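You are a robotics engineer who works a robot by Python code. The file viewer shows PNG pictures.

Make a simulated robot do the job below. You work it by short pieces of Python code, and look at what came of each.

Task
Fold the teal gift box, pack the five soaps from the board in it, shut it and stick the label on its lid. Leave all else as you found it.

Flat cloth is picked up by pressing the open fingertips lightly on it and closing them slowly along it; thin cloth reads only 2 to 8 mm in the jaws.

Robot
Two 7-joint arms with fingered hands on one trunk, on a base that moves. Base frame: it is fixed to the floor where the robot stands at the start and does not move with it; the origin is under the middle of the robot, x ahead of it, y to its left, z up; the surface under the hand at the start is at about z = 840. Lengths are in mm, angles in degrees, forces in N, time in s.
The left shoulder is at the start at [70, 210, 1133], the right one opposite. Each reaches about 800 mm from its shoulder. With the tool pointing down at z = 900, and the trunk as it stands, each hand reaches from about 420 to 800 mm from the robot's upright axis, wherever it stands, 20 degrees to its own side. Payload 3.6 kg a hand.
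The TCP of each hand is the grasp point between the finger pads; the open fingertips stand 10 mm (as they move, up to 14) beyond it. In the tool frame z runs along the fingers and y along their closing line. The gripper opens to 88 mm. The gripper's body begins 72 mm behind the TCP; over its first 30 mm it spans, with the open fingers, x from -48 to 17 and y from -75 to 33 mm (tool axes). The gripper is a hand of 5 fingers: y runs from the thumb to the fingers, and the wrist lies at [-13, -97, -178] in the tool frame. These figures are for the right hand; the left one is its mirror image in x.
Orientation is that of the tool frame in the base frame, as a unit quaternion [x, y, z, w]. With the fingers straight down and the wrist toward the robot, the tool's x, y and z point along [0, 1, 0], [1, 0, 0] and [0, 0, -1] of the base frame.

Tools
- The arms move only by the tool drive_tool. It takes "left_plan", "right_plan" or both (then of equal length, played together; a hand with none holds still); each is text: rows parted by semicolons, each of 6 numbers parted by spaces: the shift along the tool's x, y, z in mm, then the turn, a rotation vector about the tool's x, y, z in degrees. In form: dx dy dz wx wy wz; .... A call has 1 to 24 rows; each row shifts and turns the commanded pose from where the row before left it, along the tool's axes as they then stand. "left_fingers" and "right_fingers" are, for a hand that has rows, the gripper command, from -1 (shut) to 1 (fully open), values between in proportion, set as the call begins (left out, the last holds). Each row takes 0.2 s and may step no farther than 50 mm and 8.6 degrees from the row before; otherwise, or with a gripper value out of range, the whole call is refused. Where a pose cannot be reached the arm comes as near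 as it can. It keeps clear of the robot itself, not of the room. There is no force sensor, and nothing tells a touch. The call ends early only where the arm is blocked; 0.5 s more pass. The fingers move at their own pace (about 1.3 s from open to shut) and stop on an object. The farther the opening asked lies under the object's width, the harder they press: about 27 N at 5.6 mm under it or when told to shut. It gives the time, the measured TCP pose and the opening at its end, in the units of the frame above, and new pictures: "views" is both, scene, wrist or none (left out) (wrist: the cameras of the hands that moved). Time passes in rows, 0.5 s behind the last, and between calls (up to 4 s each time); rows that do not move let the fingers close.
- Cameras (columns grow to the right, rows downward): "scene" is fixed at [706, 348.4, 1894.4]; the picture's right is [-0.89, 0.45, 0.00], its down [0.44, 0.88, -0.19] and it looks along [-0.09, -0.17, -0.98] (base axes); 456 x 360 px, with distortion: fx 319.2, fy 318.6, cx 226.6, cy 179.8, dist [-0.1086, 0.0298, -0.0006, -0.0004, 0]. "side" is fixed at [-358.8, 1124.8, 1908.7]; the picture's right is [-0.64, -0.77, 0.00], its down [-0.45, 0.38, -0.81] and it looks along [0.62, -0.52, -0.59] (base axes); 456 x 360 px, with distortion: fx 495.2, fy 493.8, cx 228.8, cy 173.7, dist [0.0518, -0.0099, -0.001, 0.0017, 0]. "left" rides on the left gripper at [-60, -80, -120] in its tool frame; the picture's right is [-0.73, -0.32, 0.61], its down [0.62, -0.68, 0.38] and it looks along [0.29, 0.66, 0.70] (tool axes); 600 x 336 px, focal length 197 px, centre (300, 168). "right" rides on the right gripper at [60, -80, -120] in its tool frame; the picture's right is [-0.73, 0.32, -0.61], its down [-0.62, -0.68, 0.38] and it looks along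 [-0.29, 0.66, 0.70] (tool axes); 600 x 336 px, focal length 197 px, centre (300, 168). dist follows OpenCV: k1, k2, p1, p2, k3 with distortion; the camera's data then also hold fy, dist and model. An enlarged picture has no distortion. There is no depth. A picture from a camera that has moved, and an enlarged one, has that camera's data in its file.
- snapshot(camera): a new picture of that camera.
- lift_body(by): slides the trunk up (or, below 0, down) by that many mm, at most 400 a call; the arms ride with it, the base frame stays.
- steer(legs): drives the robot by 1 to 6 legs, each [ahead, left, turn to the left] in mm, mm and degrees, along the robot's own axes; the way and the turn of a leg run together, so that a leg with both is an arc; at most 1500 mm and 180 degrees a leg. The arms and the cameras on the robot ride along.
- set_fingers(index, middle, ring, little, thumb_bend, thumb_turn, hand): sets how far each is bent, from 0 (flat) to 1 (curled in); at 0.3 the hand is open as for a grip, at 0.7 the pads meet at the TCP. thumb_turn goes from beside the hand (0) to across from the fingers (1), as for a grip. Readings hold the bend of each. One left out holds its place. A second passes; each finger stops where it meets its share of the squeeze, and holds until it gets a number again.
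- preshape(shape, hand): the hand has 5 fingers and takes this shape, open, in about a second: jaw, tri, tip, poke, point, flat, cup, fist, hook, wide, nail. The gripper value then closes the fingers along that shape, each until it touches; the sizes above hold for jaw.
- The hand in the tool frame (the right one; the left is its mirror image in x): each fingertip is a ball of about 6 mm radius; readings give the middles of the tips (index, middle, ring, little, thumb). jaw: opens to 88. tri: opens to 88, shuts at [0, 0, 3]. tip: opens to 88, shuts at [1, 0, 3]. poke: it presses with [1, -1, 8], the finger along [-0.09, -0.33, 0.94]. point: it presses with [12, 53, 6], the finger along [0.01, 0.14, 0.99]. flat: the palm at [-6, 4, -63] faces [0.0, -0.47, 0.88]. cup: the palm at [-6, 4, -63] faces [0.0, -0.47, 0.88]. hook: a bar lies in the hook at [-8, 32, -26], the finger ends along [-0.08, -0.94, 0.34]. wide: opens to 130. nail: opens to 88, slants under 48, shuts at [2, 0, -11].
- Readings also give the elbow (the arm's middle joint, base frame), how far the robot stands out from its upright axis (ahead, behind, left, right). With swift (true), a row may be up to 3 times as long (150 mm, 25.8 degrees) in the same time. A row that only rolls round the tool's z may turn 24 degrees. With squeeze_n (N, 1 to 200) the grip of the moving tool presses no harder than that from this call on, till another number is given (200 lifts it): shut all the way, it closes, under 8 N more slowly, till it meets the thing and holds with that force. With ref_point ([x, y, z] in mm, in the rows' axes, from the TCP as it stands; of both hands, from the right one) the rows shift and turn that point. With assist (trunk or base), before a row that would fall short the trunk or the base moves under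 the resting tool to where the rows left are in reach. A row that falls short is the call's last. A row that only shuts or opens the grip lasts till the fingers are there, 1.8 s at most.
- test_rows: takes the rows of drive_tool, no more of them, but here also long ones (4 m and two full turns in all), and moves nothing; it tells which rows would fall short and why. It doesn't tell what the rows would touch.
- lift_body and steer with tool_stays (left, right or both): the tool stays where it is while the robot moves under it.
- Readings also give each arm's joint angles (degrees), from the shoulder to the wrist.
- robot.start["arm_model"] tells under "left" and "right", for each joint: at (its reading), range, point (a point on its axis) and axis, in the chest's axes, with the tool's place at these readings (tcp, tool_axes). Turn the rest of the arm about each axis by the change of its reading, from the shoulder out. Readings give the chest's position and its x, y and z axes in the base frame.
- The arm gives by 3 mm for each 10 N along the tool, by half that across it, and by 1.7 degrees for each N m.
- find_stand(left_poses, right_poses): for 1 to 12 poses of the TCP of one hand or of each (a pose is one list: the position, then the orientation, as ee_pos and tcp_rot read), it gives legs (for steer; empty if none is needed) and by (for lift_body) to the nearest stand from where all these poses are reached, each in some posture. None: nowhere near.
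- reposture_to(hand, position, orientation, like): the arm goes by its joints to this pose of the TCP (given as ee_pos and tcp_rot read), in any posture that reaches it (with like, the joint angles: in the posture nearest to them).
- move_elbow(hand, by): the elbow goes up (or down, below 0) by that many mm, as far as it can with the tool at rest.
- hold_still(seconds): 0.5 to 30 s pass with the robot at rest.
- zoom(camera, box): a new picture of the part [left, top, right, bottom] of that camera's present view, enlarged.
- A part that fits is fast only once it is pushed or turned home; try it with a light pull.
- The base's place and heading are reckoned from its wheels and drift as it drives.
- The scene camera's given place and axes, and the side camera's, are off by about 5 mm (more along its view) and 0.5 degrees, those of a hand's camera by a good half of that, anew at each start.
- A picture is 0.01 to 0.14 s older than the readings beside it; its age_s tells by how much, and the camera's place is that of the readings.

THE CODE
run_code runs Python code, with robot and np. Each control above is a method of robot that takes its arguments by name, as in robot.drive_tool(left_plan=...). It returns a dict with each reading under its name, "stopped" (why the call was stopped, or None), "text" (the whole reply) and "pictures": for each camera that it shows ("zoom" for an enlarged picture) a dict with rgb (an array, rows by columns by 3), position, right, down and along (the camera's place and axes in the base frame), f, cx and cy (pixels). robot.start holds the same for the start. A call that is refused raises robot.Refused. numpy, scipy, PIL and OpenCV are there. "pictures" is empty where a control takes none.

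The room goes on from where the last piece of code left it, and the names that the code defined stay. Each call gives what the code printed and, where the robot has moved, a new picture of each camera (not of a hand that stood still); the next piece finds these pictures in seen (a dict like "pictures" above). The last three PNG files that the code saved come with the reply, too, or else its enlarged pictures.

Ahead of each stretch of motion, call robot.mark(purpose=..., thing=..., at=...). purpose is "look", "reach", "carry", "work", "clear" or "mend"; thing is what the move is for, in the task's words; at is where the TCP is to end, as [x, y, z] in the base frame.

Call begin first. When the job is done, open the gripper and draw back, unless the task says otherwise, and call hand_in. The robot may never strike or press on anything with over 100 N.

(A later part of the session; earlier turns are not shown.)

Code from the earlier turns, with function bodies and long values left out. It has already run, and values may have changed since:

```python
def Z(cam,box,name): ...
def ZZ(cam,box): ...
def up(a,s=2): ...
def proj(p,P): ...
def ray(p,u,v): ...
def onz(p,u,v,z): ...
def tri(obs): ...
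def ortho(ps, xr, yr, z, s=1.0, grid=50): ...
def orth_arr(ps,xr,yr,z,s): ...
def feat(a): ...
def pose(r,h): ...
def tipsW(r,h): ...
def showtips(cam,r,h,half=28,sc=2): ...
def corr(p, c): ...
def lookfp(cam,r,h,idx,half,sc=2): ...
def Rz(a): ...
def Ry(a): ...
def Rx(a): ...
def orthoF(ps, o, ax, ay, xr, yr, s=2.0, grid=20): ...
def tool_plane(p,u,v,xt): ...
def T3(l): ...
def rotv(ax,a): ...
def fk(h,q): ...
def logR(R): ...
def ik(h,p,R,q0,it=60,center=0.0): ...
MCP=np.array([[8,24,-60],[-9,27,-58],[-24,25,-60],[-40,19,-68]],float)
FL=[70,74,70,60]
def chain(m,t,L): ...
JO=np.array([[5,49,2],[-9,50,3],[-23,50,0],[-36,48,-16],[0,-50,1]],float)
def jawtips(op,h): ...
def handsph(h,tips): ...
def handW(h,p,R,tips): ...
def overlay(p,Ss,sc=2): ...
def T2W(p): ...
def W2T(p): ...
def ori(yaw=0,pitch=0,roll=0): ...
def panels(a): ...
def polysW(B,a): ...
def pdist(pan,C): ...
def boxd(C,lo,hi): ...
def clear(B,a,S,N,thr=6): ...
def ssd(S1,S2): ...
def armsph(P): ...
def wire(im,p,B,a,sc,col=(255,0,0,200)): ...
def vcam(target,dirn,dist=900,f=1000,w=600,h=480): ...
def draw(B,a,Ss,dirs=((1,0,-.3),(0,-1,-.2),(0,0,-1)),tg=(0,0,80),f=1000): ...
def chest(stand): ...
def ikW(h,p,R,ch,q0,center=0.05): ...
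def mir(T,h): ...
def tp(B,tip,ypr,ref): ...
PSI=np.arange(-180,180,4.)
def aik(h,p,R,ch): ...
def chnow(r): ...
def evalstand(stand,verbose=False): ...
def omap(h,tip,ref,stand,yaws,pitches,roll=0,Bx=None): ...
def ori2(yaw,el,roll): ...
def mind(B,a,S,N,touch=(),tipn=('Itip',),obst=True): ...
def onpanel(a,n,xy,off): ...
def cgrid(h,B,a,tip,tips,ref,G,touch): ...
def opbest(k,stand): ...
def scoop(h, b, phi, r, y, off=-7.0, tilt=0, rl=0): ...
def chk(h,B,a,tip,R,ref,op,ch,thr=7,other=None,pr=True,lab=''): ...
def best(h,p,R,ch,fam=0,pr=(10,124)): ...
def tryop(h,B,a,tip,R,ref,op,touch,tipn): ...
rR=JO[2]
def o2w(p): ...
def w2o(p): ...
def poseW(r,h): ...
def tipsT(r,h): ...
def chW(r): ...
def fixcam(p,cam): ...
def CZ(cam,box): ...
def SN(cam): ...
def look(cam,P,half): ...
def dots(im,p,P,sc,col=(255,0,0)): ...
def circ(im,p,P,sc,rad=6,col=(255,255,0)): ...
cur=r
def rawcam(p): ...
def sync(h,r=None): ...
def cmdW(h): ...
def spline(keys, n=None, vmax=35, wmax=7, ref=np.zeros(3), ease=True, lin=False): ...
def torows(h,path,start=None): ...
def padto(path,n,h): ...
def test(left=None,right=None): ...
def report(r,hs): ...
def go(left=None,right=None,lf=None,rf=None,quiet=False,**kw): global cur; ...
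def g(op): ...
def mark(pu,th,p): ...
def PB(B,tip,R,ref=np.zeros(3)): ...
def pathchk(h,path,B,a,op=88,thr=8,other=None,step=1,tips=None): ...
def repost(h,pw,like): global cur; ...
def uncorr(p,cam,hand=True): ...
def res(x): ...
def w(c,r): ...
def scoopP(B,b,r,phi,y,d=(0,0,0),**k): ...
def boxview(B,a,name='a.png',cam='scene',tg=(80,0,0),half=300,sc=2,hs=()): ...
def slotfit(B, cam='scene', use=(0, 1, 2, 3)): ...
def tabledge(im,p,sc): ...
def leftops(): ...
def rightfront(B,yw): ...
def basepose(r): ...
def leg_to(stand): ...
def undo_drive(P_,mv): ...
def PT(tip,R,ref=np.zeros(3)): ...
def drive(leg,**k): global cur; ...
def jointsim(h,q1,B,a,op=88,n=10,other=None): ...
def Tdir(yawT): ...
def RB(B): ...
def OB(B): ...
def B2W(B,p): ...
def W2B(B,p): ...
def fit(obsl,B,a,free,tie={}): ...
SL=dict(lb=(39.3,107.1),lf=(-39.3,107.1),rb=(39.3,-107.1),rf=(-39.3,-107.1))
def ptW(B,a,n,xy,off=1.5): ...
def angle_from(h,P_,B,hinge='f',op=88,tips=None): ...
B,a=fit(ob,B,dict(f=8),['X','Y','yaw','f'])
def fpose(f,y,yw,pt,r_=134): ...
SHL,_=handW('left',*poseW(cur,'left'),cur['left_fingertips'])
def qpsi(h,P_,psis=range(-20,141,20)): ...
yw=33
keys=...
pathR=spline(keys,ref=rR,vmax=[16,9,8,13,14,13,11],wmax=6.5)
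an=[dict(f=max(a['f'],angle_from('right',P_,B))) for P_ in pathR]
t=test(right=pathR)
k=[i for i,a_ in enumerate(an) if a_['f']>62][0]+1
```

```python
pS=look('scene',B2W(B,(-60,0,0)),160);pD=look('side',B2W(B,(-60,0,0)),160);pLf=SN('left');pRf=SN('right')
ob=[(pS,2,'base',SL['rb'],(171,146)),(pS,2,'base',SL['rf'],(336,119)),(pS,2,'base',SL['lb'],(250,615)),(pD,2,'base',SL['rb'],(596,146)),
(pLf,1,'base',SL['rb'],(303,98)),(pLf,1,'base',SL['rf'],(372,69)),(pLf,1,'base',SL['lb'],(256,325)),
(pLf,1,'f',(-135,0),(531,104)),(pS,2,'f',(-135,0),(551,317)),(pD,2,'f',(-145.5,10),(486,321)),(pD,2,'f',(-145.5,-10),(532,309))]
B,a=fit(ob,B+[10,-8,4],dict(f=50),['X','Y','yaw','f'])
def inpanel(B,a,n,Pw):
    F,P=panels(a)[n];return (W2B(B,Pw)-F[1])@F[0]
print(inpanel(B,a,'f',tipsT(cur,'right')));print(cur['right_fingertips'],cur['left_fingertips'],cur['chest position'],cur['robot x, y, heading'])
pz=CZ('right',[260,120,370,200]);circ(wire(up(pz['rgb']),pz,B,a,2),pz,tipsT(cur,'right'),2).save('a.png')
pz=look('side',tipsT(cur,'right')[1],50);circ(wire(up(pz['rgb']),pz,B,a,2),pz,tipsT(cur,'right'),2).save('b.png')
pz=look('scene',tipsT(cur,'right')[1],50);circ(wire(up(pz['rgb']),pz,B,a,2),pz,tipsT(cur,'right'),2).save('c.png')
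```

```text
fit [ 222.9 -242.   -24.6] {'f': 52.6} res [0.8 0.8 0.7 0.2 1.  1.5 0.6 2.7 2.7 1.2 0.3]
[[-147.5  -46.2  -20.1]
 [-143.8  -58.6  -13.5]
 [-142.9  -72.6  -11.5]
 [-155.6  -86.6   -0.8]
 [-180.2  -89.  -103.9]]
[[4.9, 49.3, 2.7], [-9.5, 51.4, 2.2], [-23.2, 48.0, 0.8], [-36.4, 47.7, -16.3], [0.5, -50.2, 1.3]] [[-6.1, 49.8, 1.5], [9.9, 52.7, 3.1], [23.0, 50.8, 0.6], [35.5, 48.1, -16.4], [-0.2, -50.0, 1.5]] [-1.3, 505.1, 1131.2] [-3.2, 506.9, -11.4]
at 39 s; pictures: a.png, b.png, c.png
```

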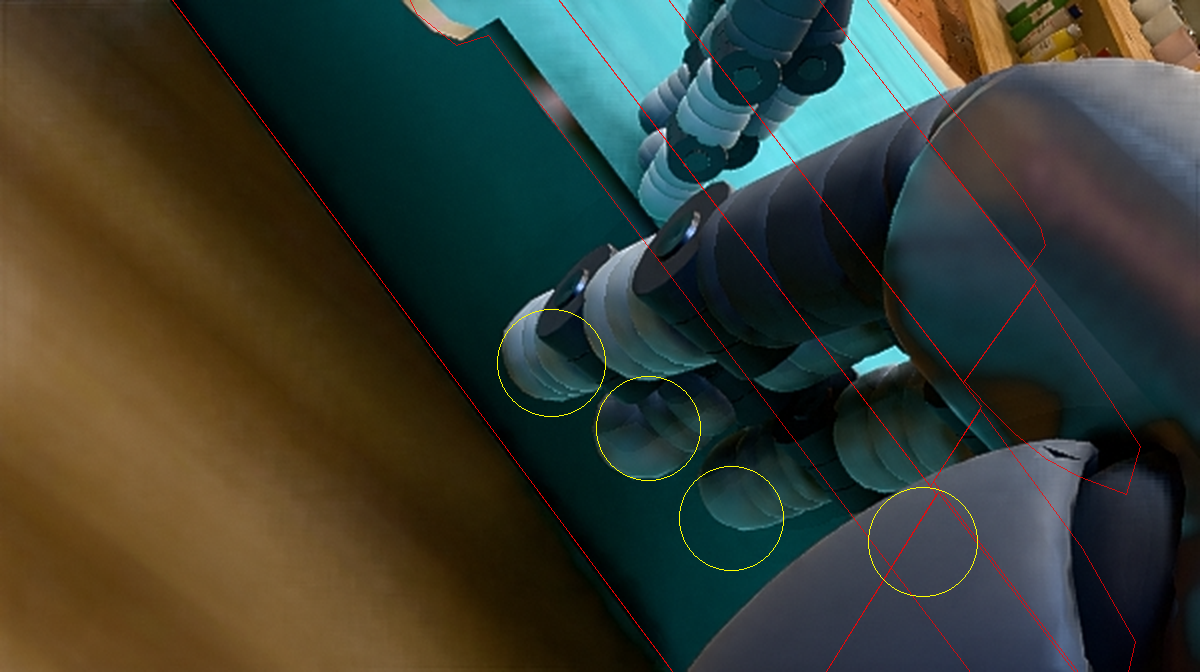

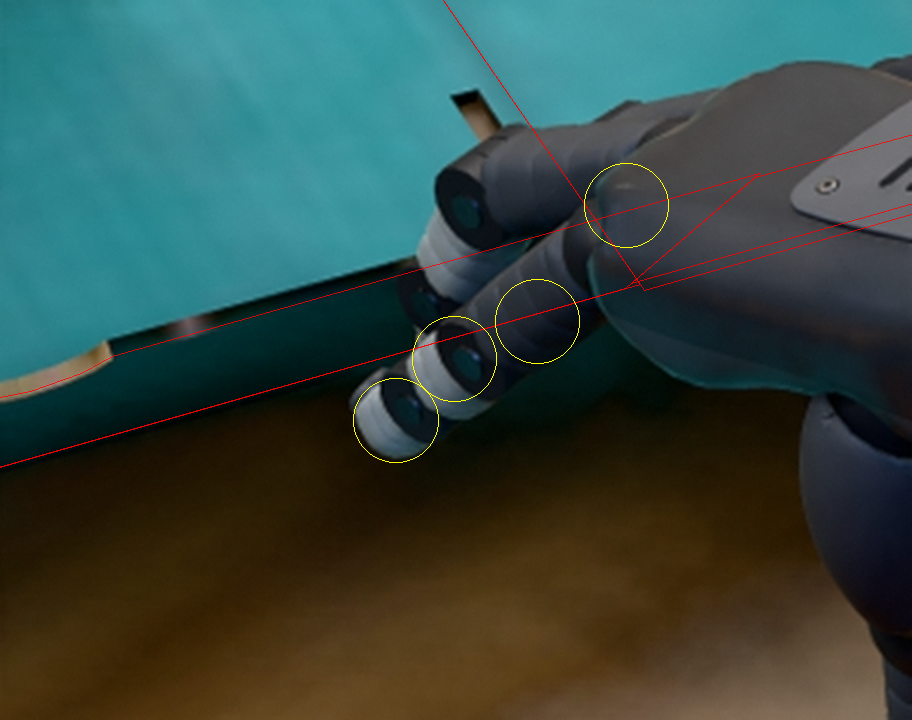

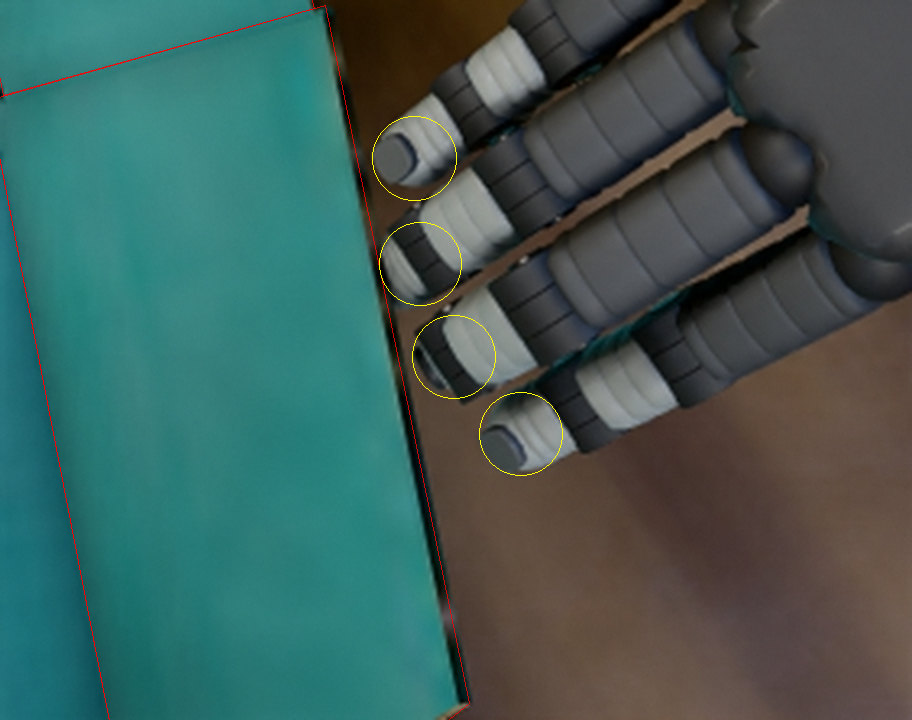

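```python
pR,RR=poseW(cur,'right');pzs=look('side',tipsT(cur,'right')[1],50);pzc=pz
for nm,us,uc in(('midPIP',(470,205),(512,297)),('midDIP',(422,297),(447,362)),('idxPIP',(465,358),(672,372)),('idxDIP',(408,405),(563,405))):
    X,e=tri([(pzs,us[0]/2,us[1]/2),(pzc,uc[0]/2,uc[1]/2)]);print(nm,RR.T@(X-pR),np.array(e))
for i in range(4):print(np.array(chain(MCP[i],JO[i],FL[i])))
```

```text
midPIP [-11.5  55.5 -28.4] [2.4 2.4]
midDIP [-9.  57.9 -6.3] [1.3 1.3]
idxPIP [  8.6  39.  -26. ] [0.8 0.8]
idxDIP [ 5.6 46.2 -5.1] [1.6 1.6]
[[  8.   22.  -64. ]
 [  6.7  37.8 -35.8]
 [  5.6  45.8 -12.1]
 [  5.   49.    2. ]]
[[ -9.   25.  -63. ]
 [ -9.   48.3 -37.9]
 [ -9.   52.3 -12.9]
 [ -9.   50.    3. ]]
[[-24.   22.  -64. ]
 [-23.6  42.7 -38.8]
 [-23.2  49.3 -14.9]
 [-23.   50.    0. ]]
[[-40.   16.  -70. ]
 [-38.2  30.4 -45.7]
 [-36.8  41.6 -26.8]
 [-36.   48.  -16. ]]
at 39 s; pictures: 283_zoom.png
```

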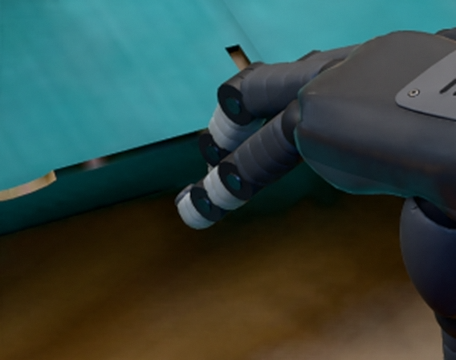

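```python
s_=r'''
FL=[72.2,78,76,63.3]
def chain(m,t,L):
    d=t-m;l=np.linalg.norm(d);u=d/l
    n=-np.cross([1,0,0],u);n=n/np.linalg.norm(n)
    b=np.sqrt(max(L*L-l*l,0))*0.45
    return [m,m+0.59*d+n*b,m+0.88*d+n*b*0.55,t]
'''
open('lib12.py','w').write(s_);exec(s_)
S,N=handW('right',*poseW(cur,'right'),cur['right_fingertips']);print(clear(B,a,S,N,8))
tipB=W2B(B,tipsT(cur,'right')[2]);print(tipB)
yw=25;Y_=tipB[1]
keys=[cmdW('right'),PB(B,(-111,Y_,58),ori(yw,18),rR),PB(B,(-95,Y_,62),ori(yw,20),rR),PB(B,(-77,Y_,61),ori(yw,22),rR),PB(B,(-54,Y_,56),ori(yw,24),rR)]
pathR=spline(keys,ref=rR,vmax=9,wmax=6)
an=[dict(f=angle_from('right',P_,B)) for P_ in pathR];print([round(a_['f']) for a_ in an])
SHL,_=handW('left',*poseW(cur,'left'),cur['left_fingertips']);print(clear(B,dict(f=122),SHL,N,15))
pathchk('right',pathR,B,an,thr=9,other=SHL);t=test(right=pathR)
```

```text
['f:Rmid -1']
[-125.   -72.6   49.3]
[62, 68, 76, 84, 93, 102, 110, 118]
['base:Ttip -2', 'f:Tbase 6', 'table:Ttip 1']
0 [-168.  -71.   41.] m 19 108.0 ['f:Rmid -1'] 100
1 [-160.  -72.   43.] m 20 108.0 ['f:Rmid -0'] 98
2 [-151.  -72.   45.] m 21 108.0 ['f:Rmid -1'] 95
3 [-141.  -72.   44.] m 23 112.0 ['f:Rmid -1'] 94
4 [-131.  -71.   43.] m 24 108.0 ['f:Rtip 0'] 91
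5 [-121.  -71.   41.] m 25 108.0 ['f:Rtip 0'] 84
6 [-112.  -71.   38.] m 27 108.0 ['f:Rtip -0'] 78
7 [-105.  -71.   36.] m 28 108.0 ['f:Rtip -0', 'table:Ttip 7'] 73
every row is in reach
right fingertips at the last pose, as now bent (base frame): [[575.0, 363.0, 894.0], [577.0, 349.0, 893.0], [580.0, 336.0, 897.0], [572.0, 321.0, 910.0], [484.0, 344.0, 854.0]]
at 39 s; pictures: scene, side
```

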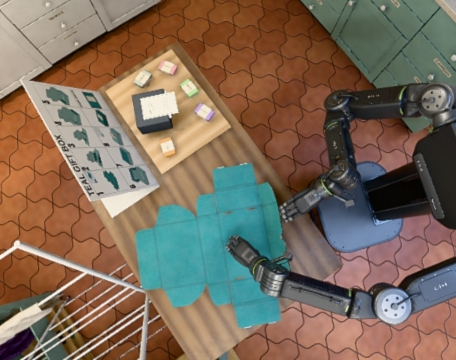

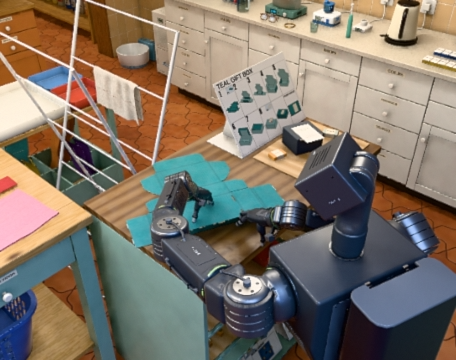

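```python
mark('work','teal gift box: front wall',pathR[-1][0])
r=go(right=pathR);fa=angle_from('right',poseW(cur,'right'),B,tips=cur['right_fingertips']);print(fa);report(cur,['left'])
pS=boxview(B,dict(f=fa),'a.png',tg=(-60,0,0),half=160,hs=['right']);pD=boxview(B,dict(f=fa),'b.png','side',tg=(-60,0,0),half=160)
pLf=SN('left');wire(up(pLf['rgb']),pLf,B,dict(f=fa),2).save('c.png')
```

```text
right T [  95.3 -261.4   37.7] err(T) [-2.4  1.5  2. ] rot [-0.2 -0.2  0.3] open 82.1 bend [0.3, 0.3, 0.29, 0.3, 0.35, 0.97] q [ 33.  28. -47. 115.   9. -63.  39.]
114.43572480377391
left T [ 235.1 -225.8   11. ] err(T) [ 2.2 -1.6  6.5] rot [-1.1 -0.8  0.4] open 82.8 bend [0.3, 0.3, 0.3, 0.3, 0.34, 0.97] q [ 80.  14. -92.  45. 108. -47. -37.]
at 41 s; pictures: scene, right, side, a.png, b.png, c.png
```

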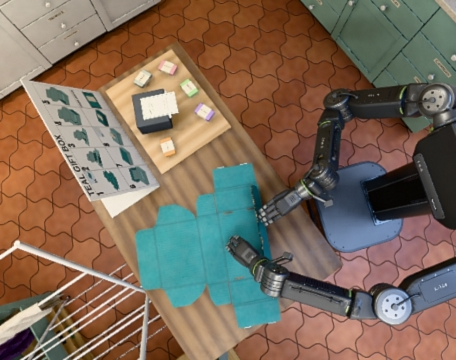

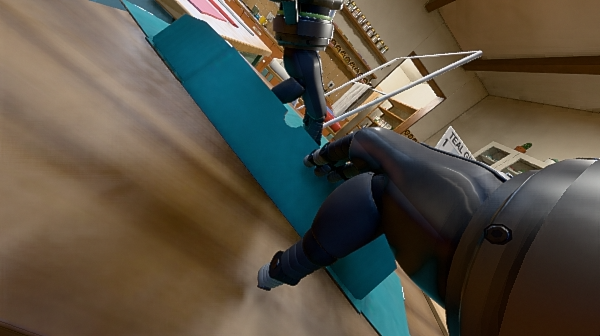

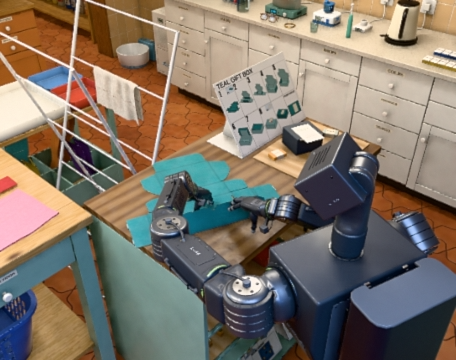

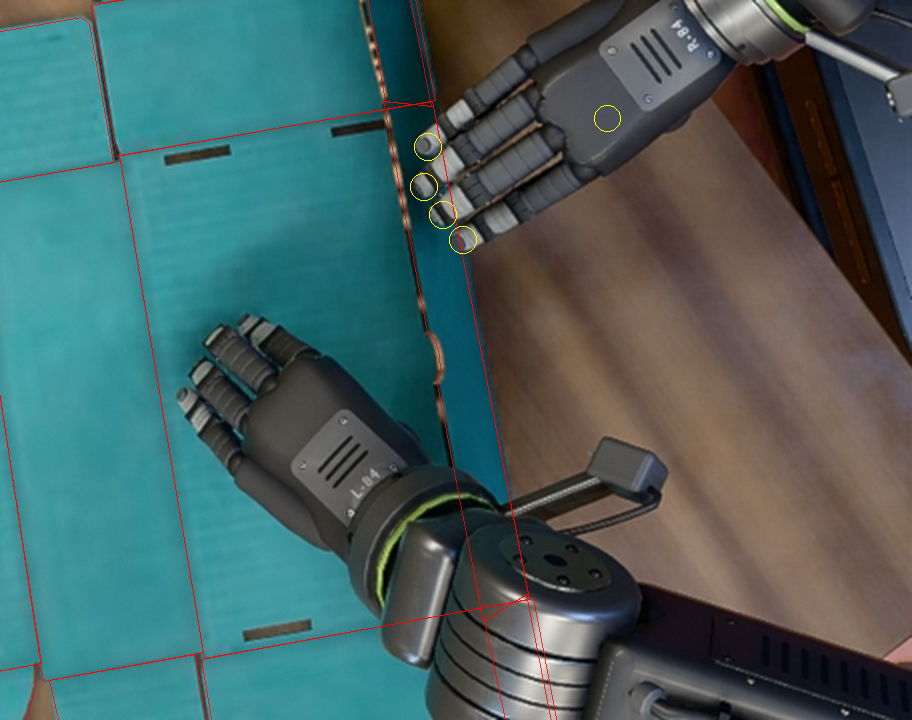

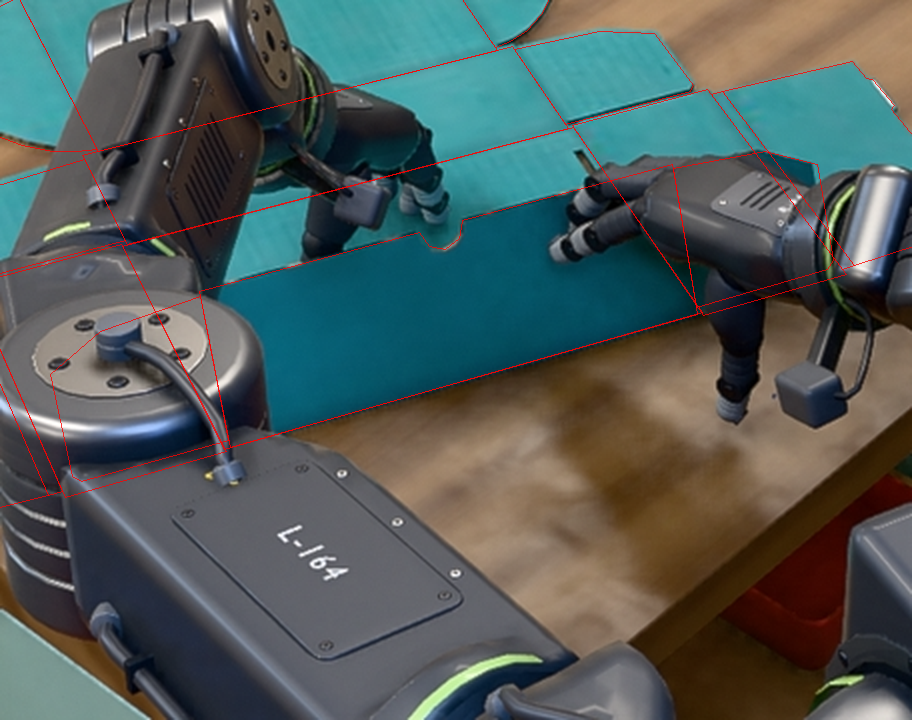

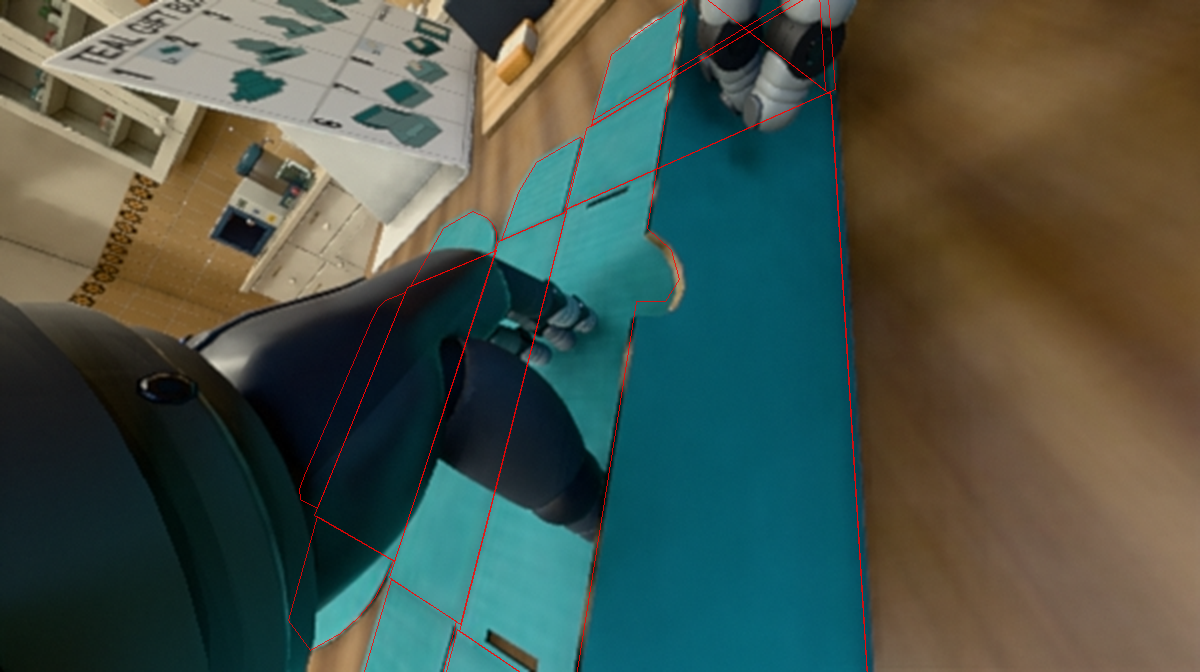

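```python
keys=[cmdW('right'),PB(B,(-77,Y_,61),ori(yw,23),rR),PB(B,(-102,Y_,60),ori(yw,22),rR)]
pathR=spline(keys,ref=rR,vmax=13,wmax=6)
mark('work','teal gift box: front wall',pathR[-1][0])
r=go(right=pathR);fa=angle_from('right',poseW(cur,'right'),B,tips=cur['right_fingertips']);print(fa)
pS=boxview(B,dict(f=85),'a.png',tg=(-60,0,0),half=160,hs=['right']);pD=boxview(B,dict(f=85),'b.png','side',tg=(-60,0,0),half=160)
pLf=SN('left');wire(up(pLf['rgb']),pLf,B,dict(f=85),2).save('c.png')
```

```text
right T [  52.  -242.9   40.5] err(T) [-1.4  0.  -0.8] rot [ 0.  -0.2 -0.4] open 82.1 bend [0.3, 0.3, 0.31, 0.3, 0.35, 0.97] q [ 30.  30. -48. 124.   7. -71.  42.]
70.86849845585839
at 44 s; pictures: scene, right, side, a.png, b.png, c.png
```

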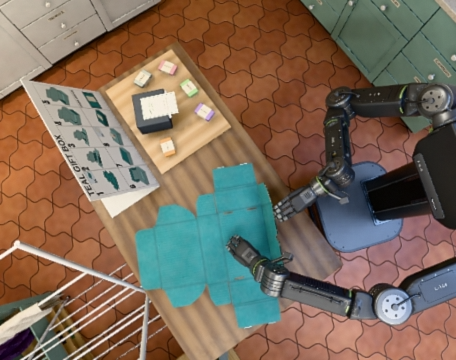

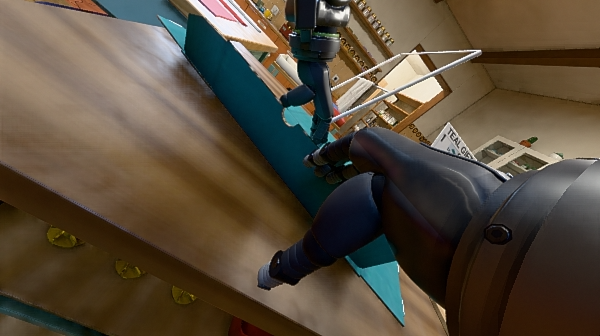

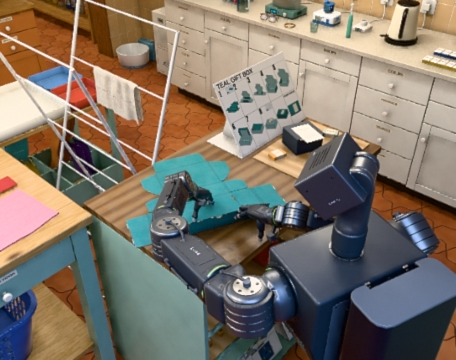

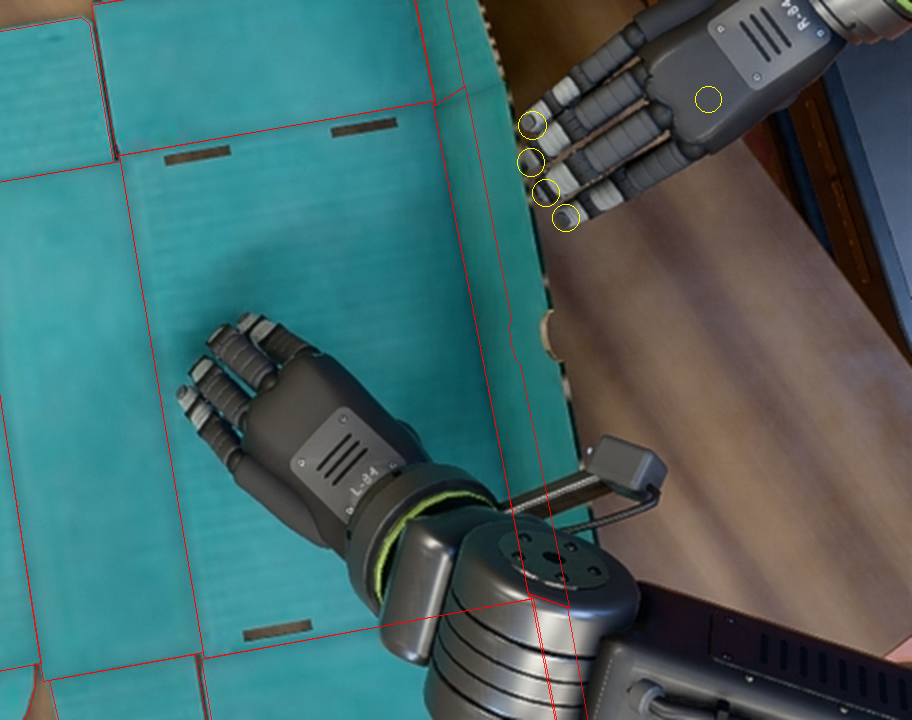

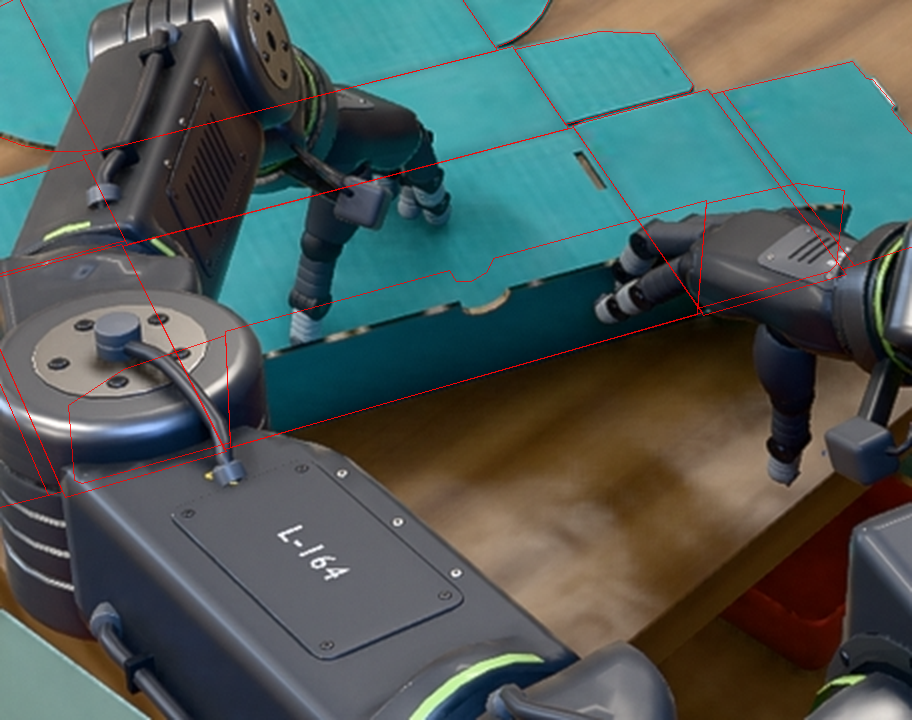

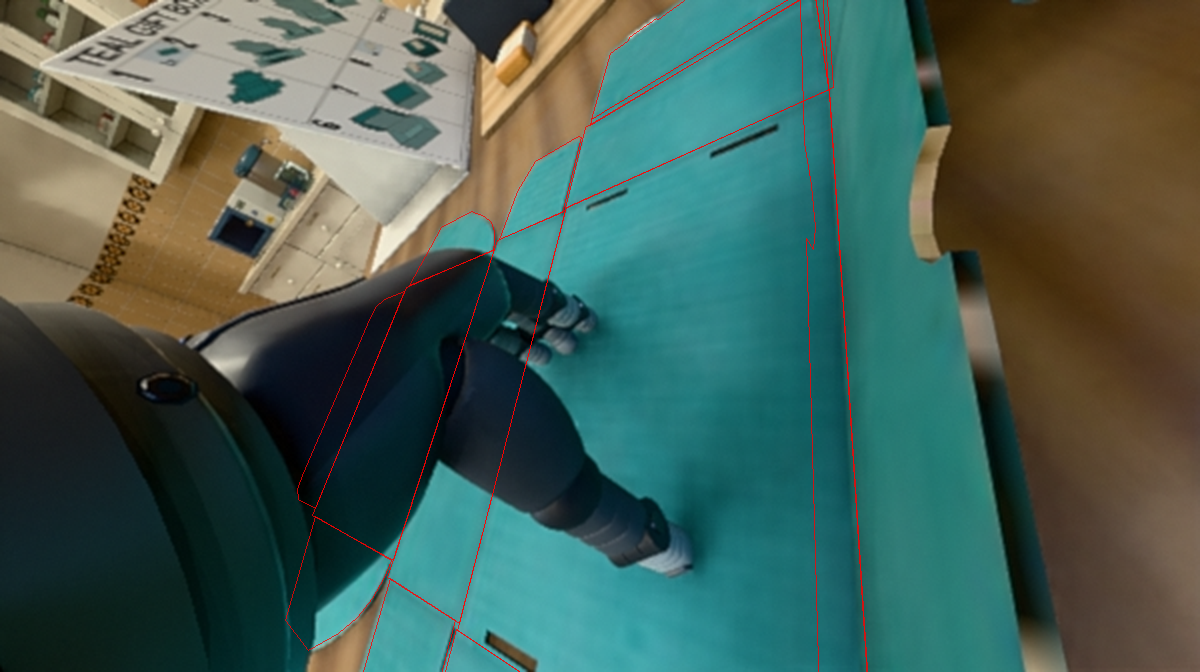

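```python
B_,a_=fit([(pLf,2,'f',(-135,0),(910,195)),(pLf,2,'f',(-145.5,10),(950,253)),(pLf,2,'f',(-145.5,-10),(927,127)),(pD,2,'f',(-145.5,10),(460,302)),(pD,2,'f',(-145.5,-10),(509,289))],B,dict(f=70),['f'])
pathR=spline([cmdW('right'),PB(B,(-130,Y_,53),ori(yw,22),rR)],ref=rR,vmax=14,wmax=6)
mark('clear','teal gift box: front wall',pathR[-1][0])
r=go(right=pathR);fa=angle_from('right',poseW(cur,'right'),B,tips=cur['right_fingertips']);print(fa)
pD=boxview(B,dict(f=60),'b.png','side',tg=(-60,0,0),half=160)
pLf=SN('left');wire(up(pLf['rgb']),pLf,B,dict(f=60),2).save('c.png')
```

```text
fit [ 222.9 -242.   -24.6] {'f': 70.2} res [2.9 4.4 1.9 2.  0.8]
right T [  27.5 -230.6   34.5] err(T) [-0.5  0.7  0.2] rot [ 0.  -0.2 -0.4] open 82.1 bend [0.3, 0.3, 0.3, 0.3, 0.35, 0.97] q [ 26.  30. -49. 129.   3. -73.  44.]
0
at 46 s; pictures: scene, right, side, b.png, c.png
```

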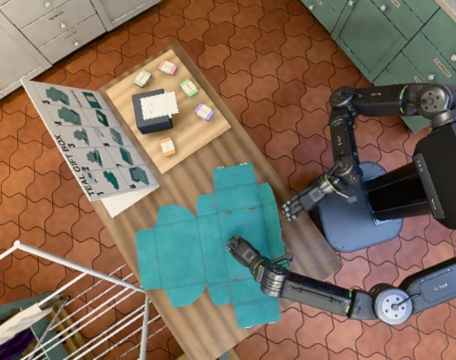

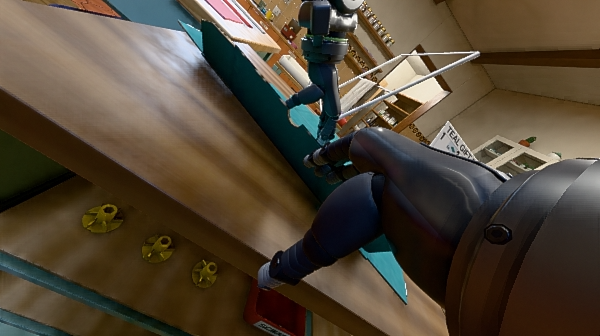

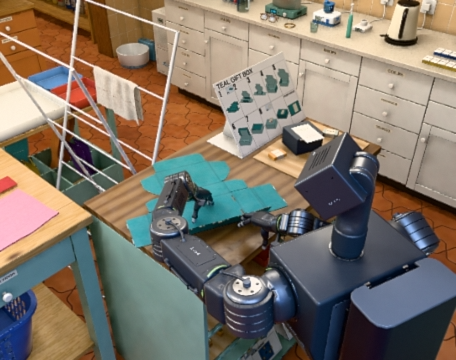

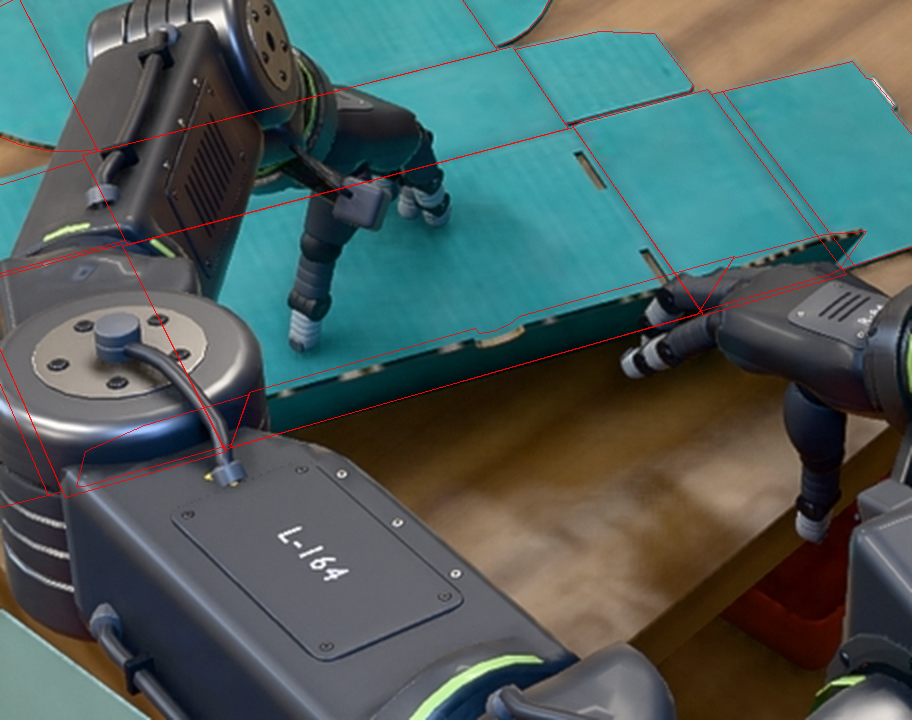

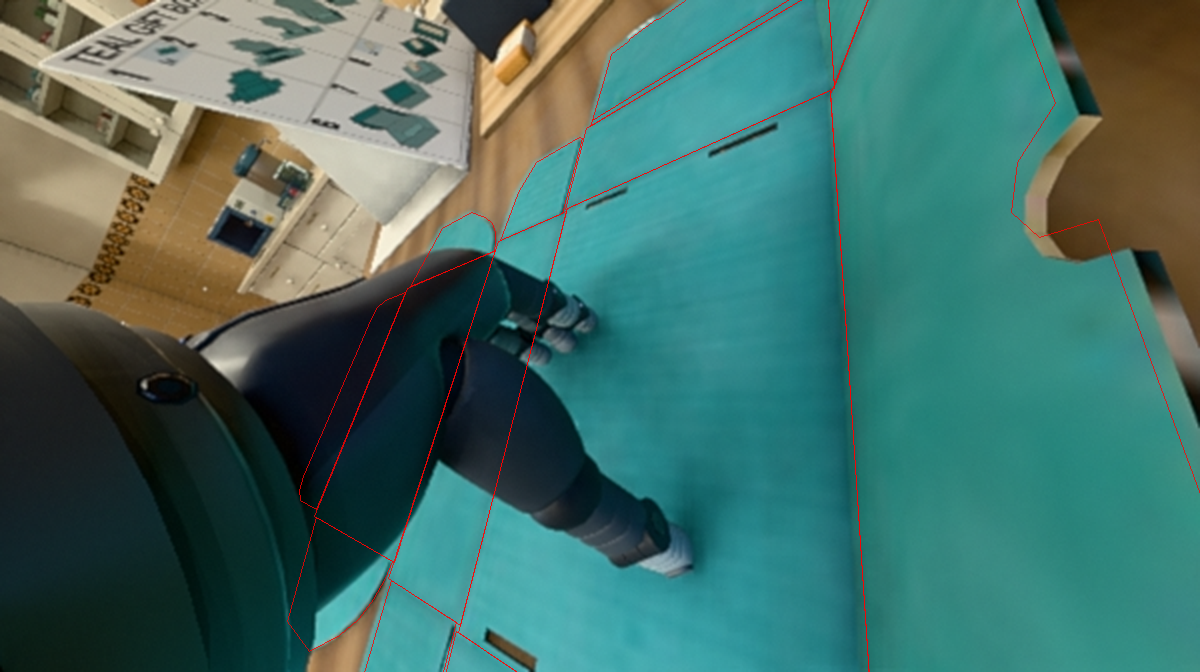

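```python
B_,a=fit([(pLf,2,'f',(-135,0),(1027,205)),(pLf,2,'f',(-145.5,10),(1131,252)),(pLf,2,'f',(-145.5,-10),(1080,116)),(pD,2,'f',(-145.5,10),(476,339)),(pD,2,'f',(-145.5,-10),(524,325))],B,dict(f=57),['f'])
HL=ori(-32);OPL=34;hp=(33,8);holdL=PB(B,(hp[0],hp[1],5.5),HL)
SHL,N=handW('left',*PB(B,(hp[0],hp[1],12),HL),jawtips(OPL,'left'))
for f_ in (90,120,140,150,160,168):print(f_,clear(B,dict(f=f_),SHL,N,14))
p0,R0_=cmdW('left')
pathL=spline([cmdW('left'),(p0+[0,0,17],R0_),PB(B,(hp[0],hp[1],21),HL),holdL],vmax=[10,14,7])
print(len(pathL),best('left',*holdL,chW(cur)));test(left=pathL)
def contact_pose(h,B,a,n,xy,R,ref,tips,side=-1,gap=0.):
    # hand pose with its nearest part just touching panel n on the given side, ref near xy
    F,P=panels(a)[n];P_=PB(B,onpanel(a,n,xy,side*7.5),R,ref);nw=RB(B)@F[0][:,2]*side
    for _ in range(6):
        S,N=handW(h,*P_,tips);C=W2B(B,S[:,:3]);d=pdist((F,P),C)-S[:,3];i=d.argmin();P_=(P_[0]+nw*(gap-d[i]),P_[1])
    return P_,N[i]
TR_=np.array(cur['right_fingertips']);Y_=-58
keys=[cmdW('right')];an=[]
for f_,r_,yw,pt in ((70,137,24,24),(90,135,22,24),(115,132,20,22),(140,129,16,14),(162,127,12,6)):
    P_,nm=contact_pose('right',B,dict(f=f_),'f',(-r_,Y_-(8 if f_<80 else 0)),ori(yw,pt),rR,TR_);keys.append(P_);print(f_,nm,W2B(B,P_[0]+P_[1]@rR))
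pathR=spline(keys,ref=rR,vmax=[14,14,13,12,9],wmax=6)
an=[dict(f=angle_from('right',P_,B,tips=TR_)) for P_ in pathR];print([round(a_['f']) for a_ in an])
pathchk('right',pathR,B,an,thr=9,other=SHL);t=test(right=pathR)
```

```text
fit [ 222.9 -242.   -24.6] {'f': 55.7} res [1.7 3.6 1.5 1.4 0.7]
90 ['base:Ttip -0', 'b:Rtip 7', 'table:Ttip 3']
120 ['base:Ttip -0', 'b:Rtip 7', 'table:Ttip 3']
140 ['base:Ttip -0', 'b:Rtip 7', 'table:Ttip 3']
150 ['base:Ttip -0', 'b:Rtip 7', 'table:Ttip 3']
160 ['base:Ttip -0', 'f:Tmid 10', 'b:Rtip 7', 'table:Ttip 3']
168 ['base:Ttip -0', 'f:Ttip 8', 'b:Rtip 7', 'table:Ttip 3']
10 (np.float64(30.181414166495216), array([ 79.2,   7.2, -90.3,  39. ,  88.4, -43.9,  -6.5]), array([ 403.8,  638.9, 1073.9]), np.float64(88.0))
every row is in reach
left fingertips at the last pose, as now bent (base frame): [[717.0, 348.0, 844.0], [727.0, 357.0, 843.0], [739.0, 366.0, 846.0], [746.0, 377.0, 862.0], [654.0, 426.0, 845.0]]
70 Rmid [-105.3  -66.    57.2]
90 Rtip [-81.3 -58.   62.5]
115 Rtip [-56.  -58.   57.1]
140 Mtip [-36.7 -58.   42.6]
162 Mtip [-26.5 -58.   26.8]
[56, 67, 79, 91, 105, 119, 132, 144, 154, 162]
0 [-171.  -68.   35.] m 17 116.0 ['f:Rtip -2', 'table:Ttip 9'] 75
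1 [-158.  -64.   37.] m 18 116.0 ['f:Rmid -1', 'table:Ttip 8'] 66
2 [-145.  -59.   40.] m 19 116.0 ['f:Rmid -1'] 55
3 [-131.  -53.   42.] m 19 116.0 ['f:Rtip -0'] 45
4 [-117.  -52.   40.] m 21 116.0 ['f:Rtip -0'] 43
5 [-104.  -52.   37.] m 22 116.0 ['f:Rtip -0'] 39
6 [-94. -50.  33.] m 24 112.0 ['f:Rtip -0'] 34
7 [-87. -49.  29.] m 25 112.0 ['f:Mtip -0'] 31
8 [-83. -47.  25.] m 26 116.0 ['f:Mtip -0'] 30
9 [-80. -46.  22.] m 26 116.0 ['f:Mtip -0', 'table:Ttip 8'] 28
every row is in reach
right fingertips at the last pose, as now bent (base frame): [[611.0, 370.0, 865.0], [610.0, 356.0, 864.0], [609.0, 342.0, 867.0], [604.0, 329.0, 882.0], [510.0, 372.0, 855.0]]
at 46 s; pictures: scene, side
```

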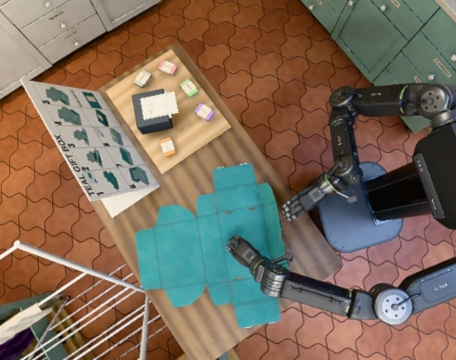

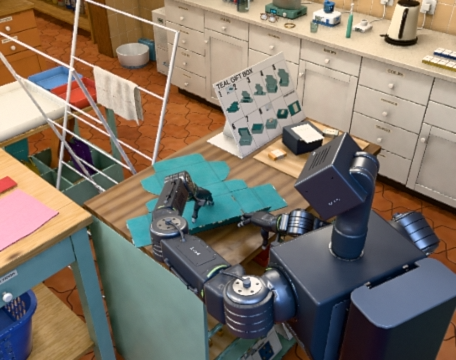

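```python
mark('reach','teal gift box: base',holdL[0])
r=go(left=pathL,lf=g(OPL));print(W2B(B,tipsT(r,'left')))
SHL,_=handW('left',*poseW(cur,'left'),cur['left_fingertips'])
Y_=-66
keys=[cmdW('right'),PB(B,(-120,-71,51),ori(24,23),rR)]
for f_,r_,yw,pt in ((70,137,24,24),(90,135,22,24),(115,132,20,22),(140,129,17,14),(163,127,14,6)):
    P_,nm=contact_pose('right',B,dict(f=f_),'f',(-r_,Y_-(3 if f_<80 else 0)),ori(yw,pt),rR,TR_);keys.append(P_)
pathR=spline(keys,ref=rR,vmax=[12,12,14,13,12,8],wmax=6)
print(len(pathR),min(ssd(handW('right',*P_,TR_)[0],SHL) for P_ in pathR),clear(B,dict(f=163),SHL,N,12))
t=test(right=pathR)
if 'every row' in t['text'] and (poseW(cur,'left')[0]-cmdW('left')[0])[2]>4:
    mark('work','teal gift box: front wall',pathR[-1][0])
    r=go(right=pathR);fa=angle_from('right',poseW(cur,'right'),B,tips=cur['right_fingertips']);print(fa,cur['right_fingertips']);report(cur,['left'])
    pS=boxview(B,dict(f=fa),'a.png',tg=(-60,0,0),half=160,hs=['right']);pD=boxview(B,dict(f=fa),'b.png','side',tg=(-60,0,0),half=160)
    pLf=SN('left');wire(up(pLf['rgb']),pLf,B,dict(f=fa),2).save('c.png')
```

```text
left T [ 256.5 -249.5   11.5] err(T) [ 0.2 -1.   6. ] rot [-0.1  0.1  0.1] open 35.4 bend [0.55, 0.55, 0.54, 0.55, 0.53, 1.0] q [  84.    7. -102.   40.   99.  -40.   -6.]
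[[50.4 -8.4  8.5]
 [58.3  3.5  9. ]
 [66.2 14.2 11.2]
 [72.5 23.3 21.6]
 [12.4 19.4 10.2]]
11 35.98247150944796 ['base:Itip -0', 'f:Tmid 9', 'b:Rtip 5', 'table:Itip 3']
every row is in reach
right fingertips at the last pose, as now bent (base frame): [[608.0, 362.0, 864.0], [608.0, 348.0, 863.0], [607.0, 334.0, 866.0], [603.0, 321.0, 881.0], [508.0, 361.0, 854.0]]
right T [ 123.1 -257.    31.4] err(T) [-4.   2.4 10.7] rot [-0.8 -2.3 -0.1] open 80.2 bend [0.3, 0.32, 0.32, 0.3, 0.35, 0.97] q [ 47.  19. -52. 100.  16. -81.  45.]
147.43143393973824 [[4.9, 49.3, 2.7], [-9.5, 48.4, 3.4], [-23.2, 48.7, 0.4], [-36.4, 47.7, -16.3], [0.8, -49.7, 0.2]]
left T [ 254.9 -248.    12.5] err(T) [-1.4  0.4  7. ] rot [-0.4 -0.3  0.2] open 35.5 bend [0.53, 0.55, 0.54, 0.55, 0.54, 1.0] q [  83.    7. -101.   40.   99.  -40.   -6.]
at 53 s; pictures: scene, right, left, side, a.png, b.png, c.png
```

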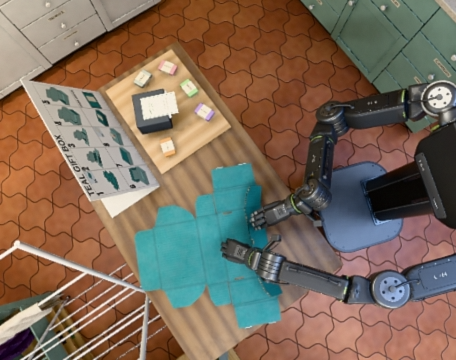

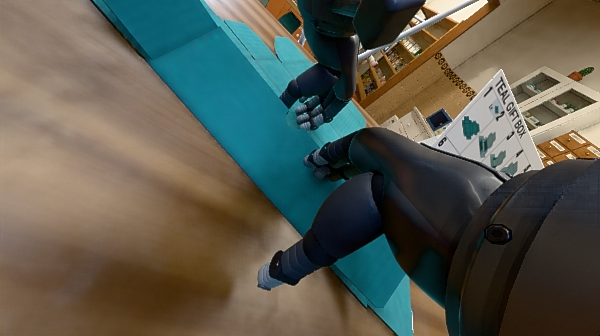

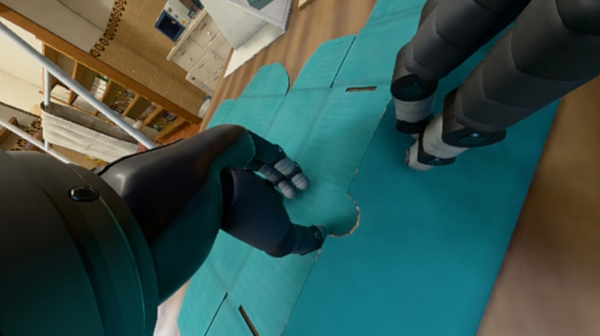

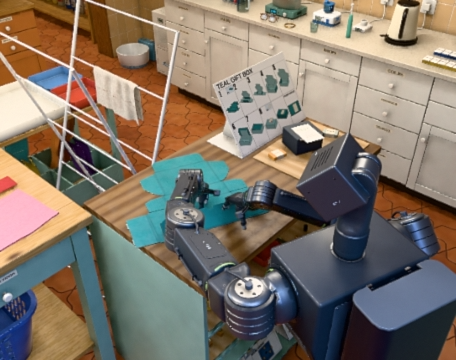

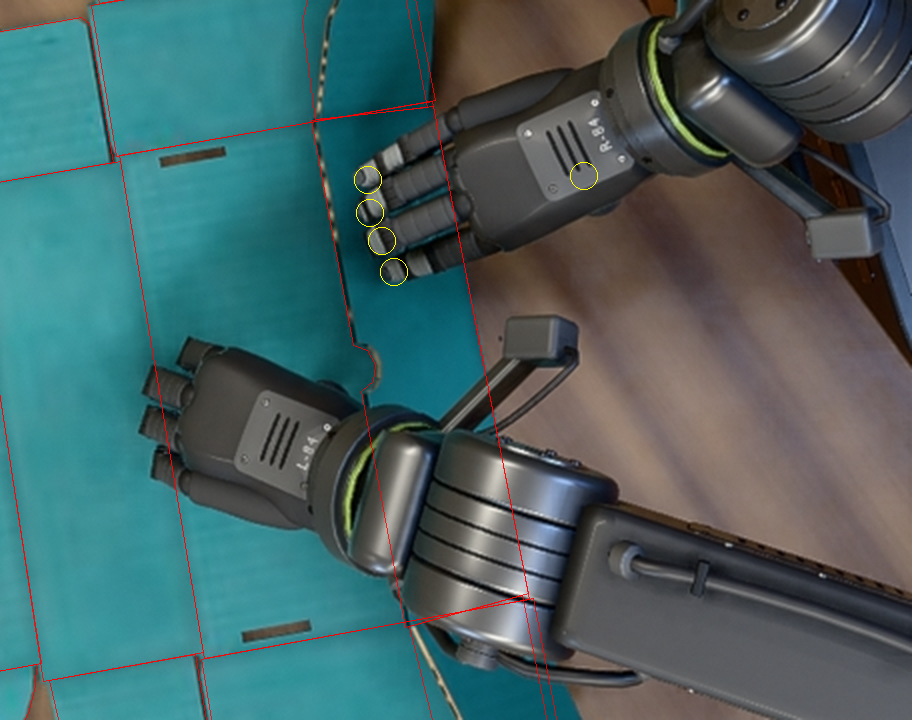

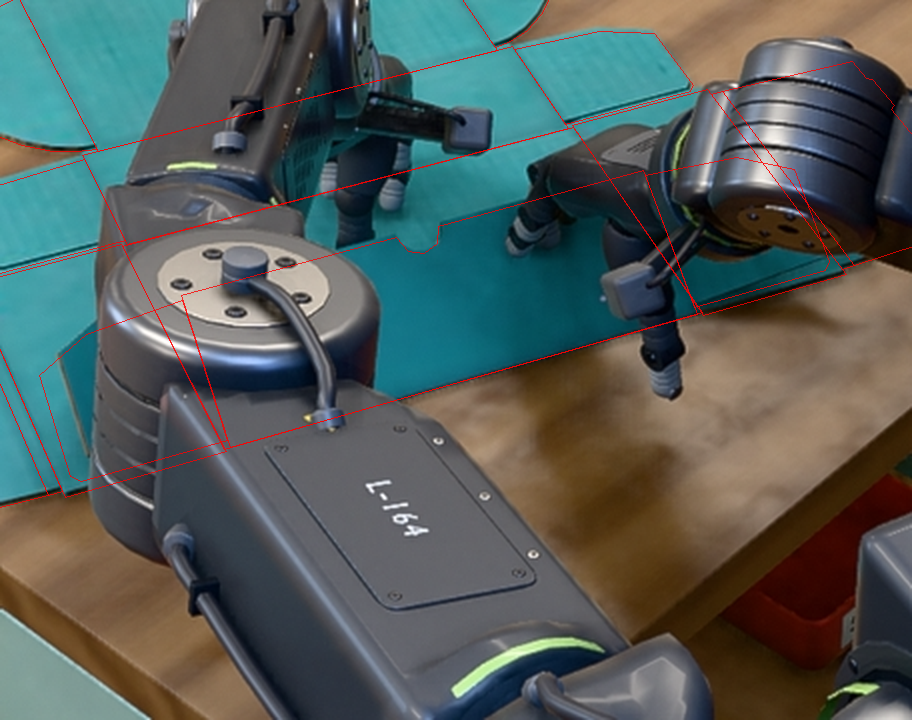

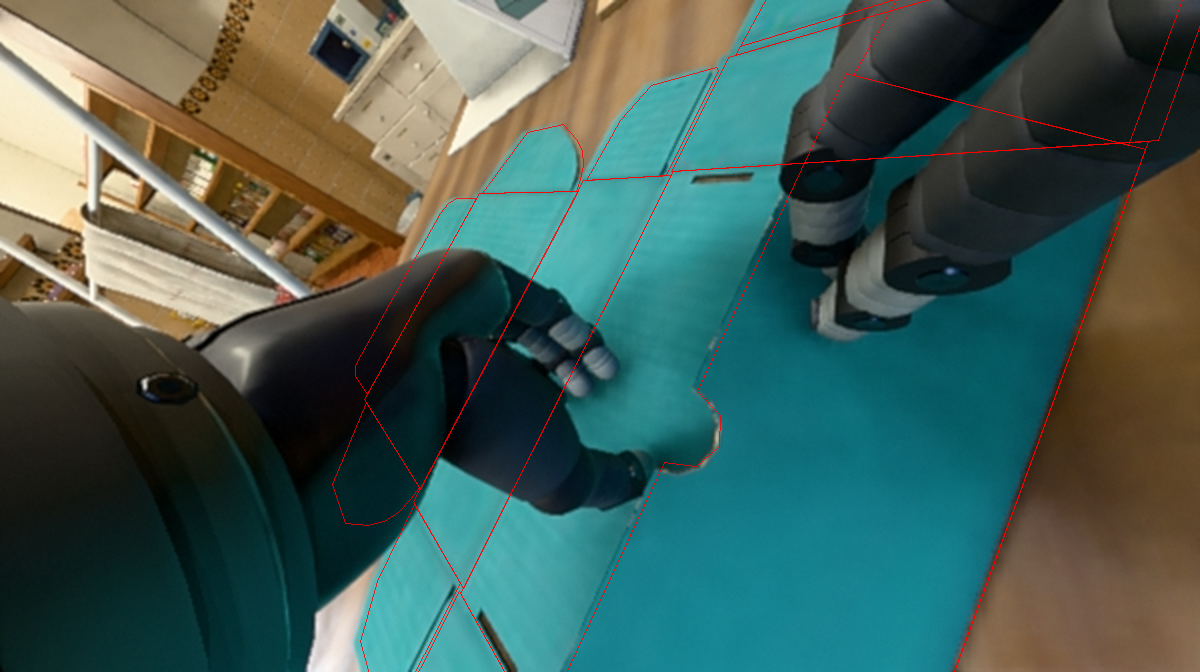

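```python
pS147=pS
keys=[cmdW('right')]
for f_,r_,yw,pt in ((140,129,17,14),(115,132,20,22),(90,135,22,24)):
    keys.append(contact_pose('right',B,dict(f=f_),'f',(-r_,Y_),ori(yw,pt),rR,TR_)[0])
keys.append(PB(B,(-114,-70,57),ori(24,23),rR))
pathR=spline(keys,ref=rR,vmax=17,wmax=7)
mark('clear','teal gift box: front wall',pathR[-1][0])
r=go(right=pathR);fa=angle_from('right',poseW(cur,'right'),B,tips=cur['right_fingertips']);print(fa)
pS=boxview(B,dict(f=75),'a.png',tg=(-60,0,0),half=200,hs=['right']);pD=boxview(B,dict(f=75),'b.png','side',tg=(-60,0,0),half=160)
pLf=SN('left');wire(up(pLf['rgb']),pLf,B,dict(f=75),2).save('c.png')
```

```text
right T [  42.7 -235.1   36.9] err(T) [-1.7 -0.4 -0.6] rot [-0.1 -0.3 -0.3] open 81.9 bend [0.3, 0.3, 0.3, 0.3, 0.35, 0.97] q [ 33.  32. -54. 126.   4. -71.  49.]
60.02908807551525
at 56 s; pictures: scene, right, left, side, a.png, b.png, c.png
```

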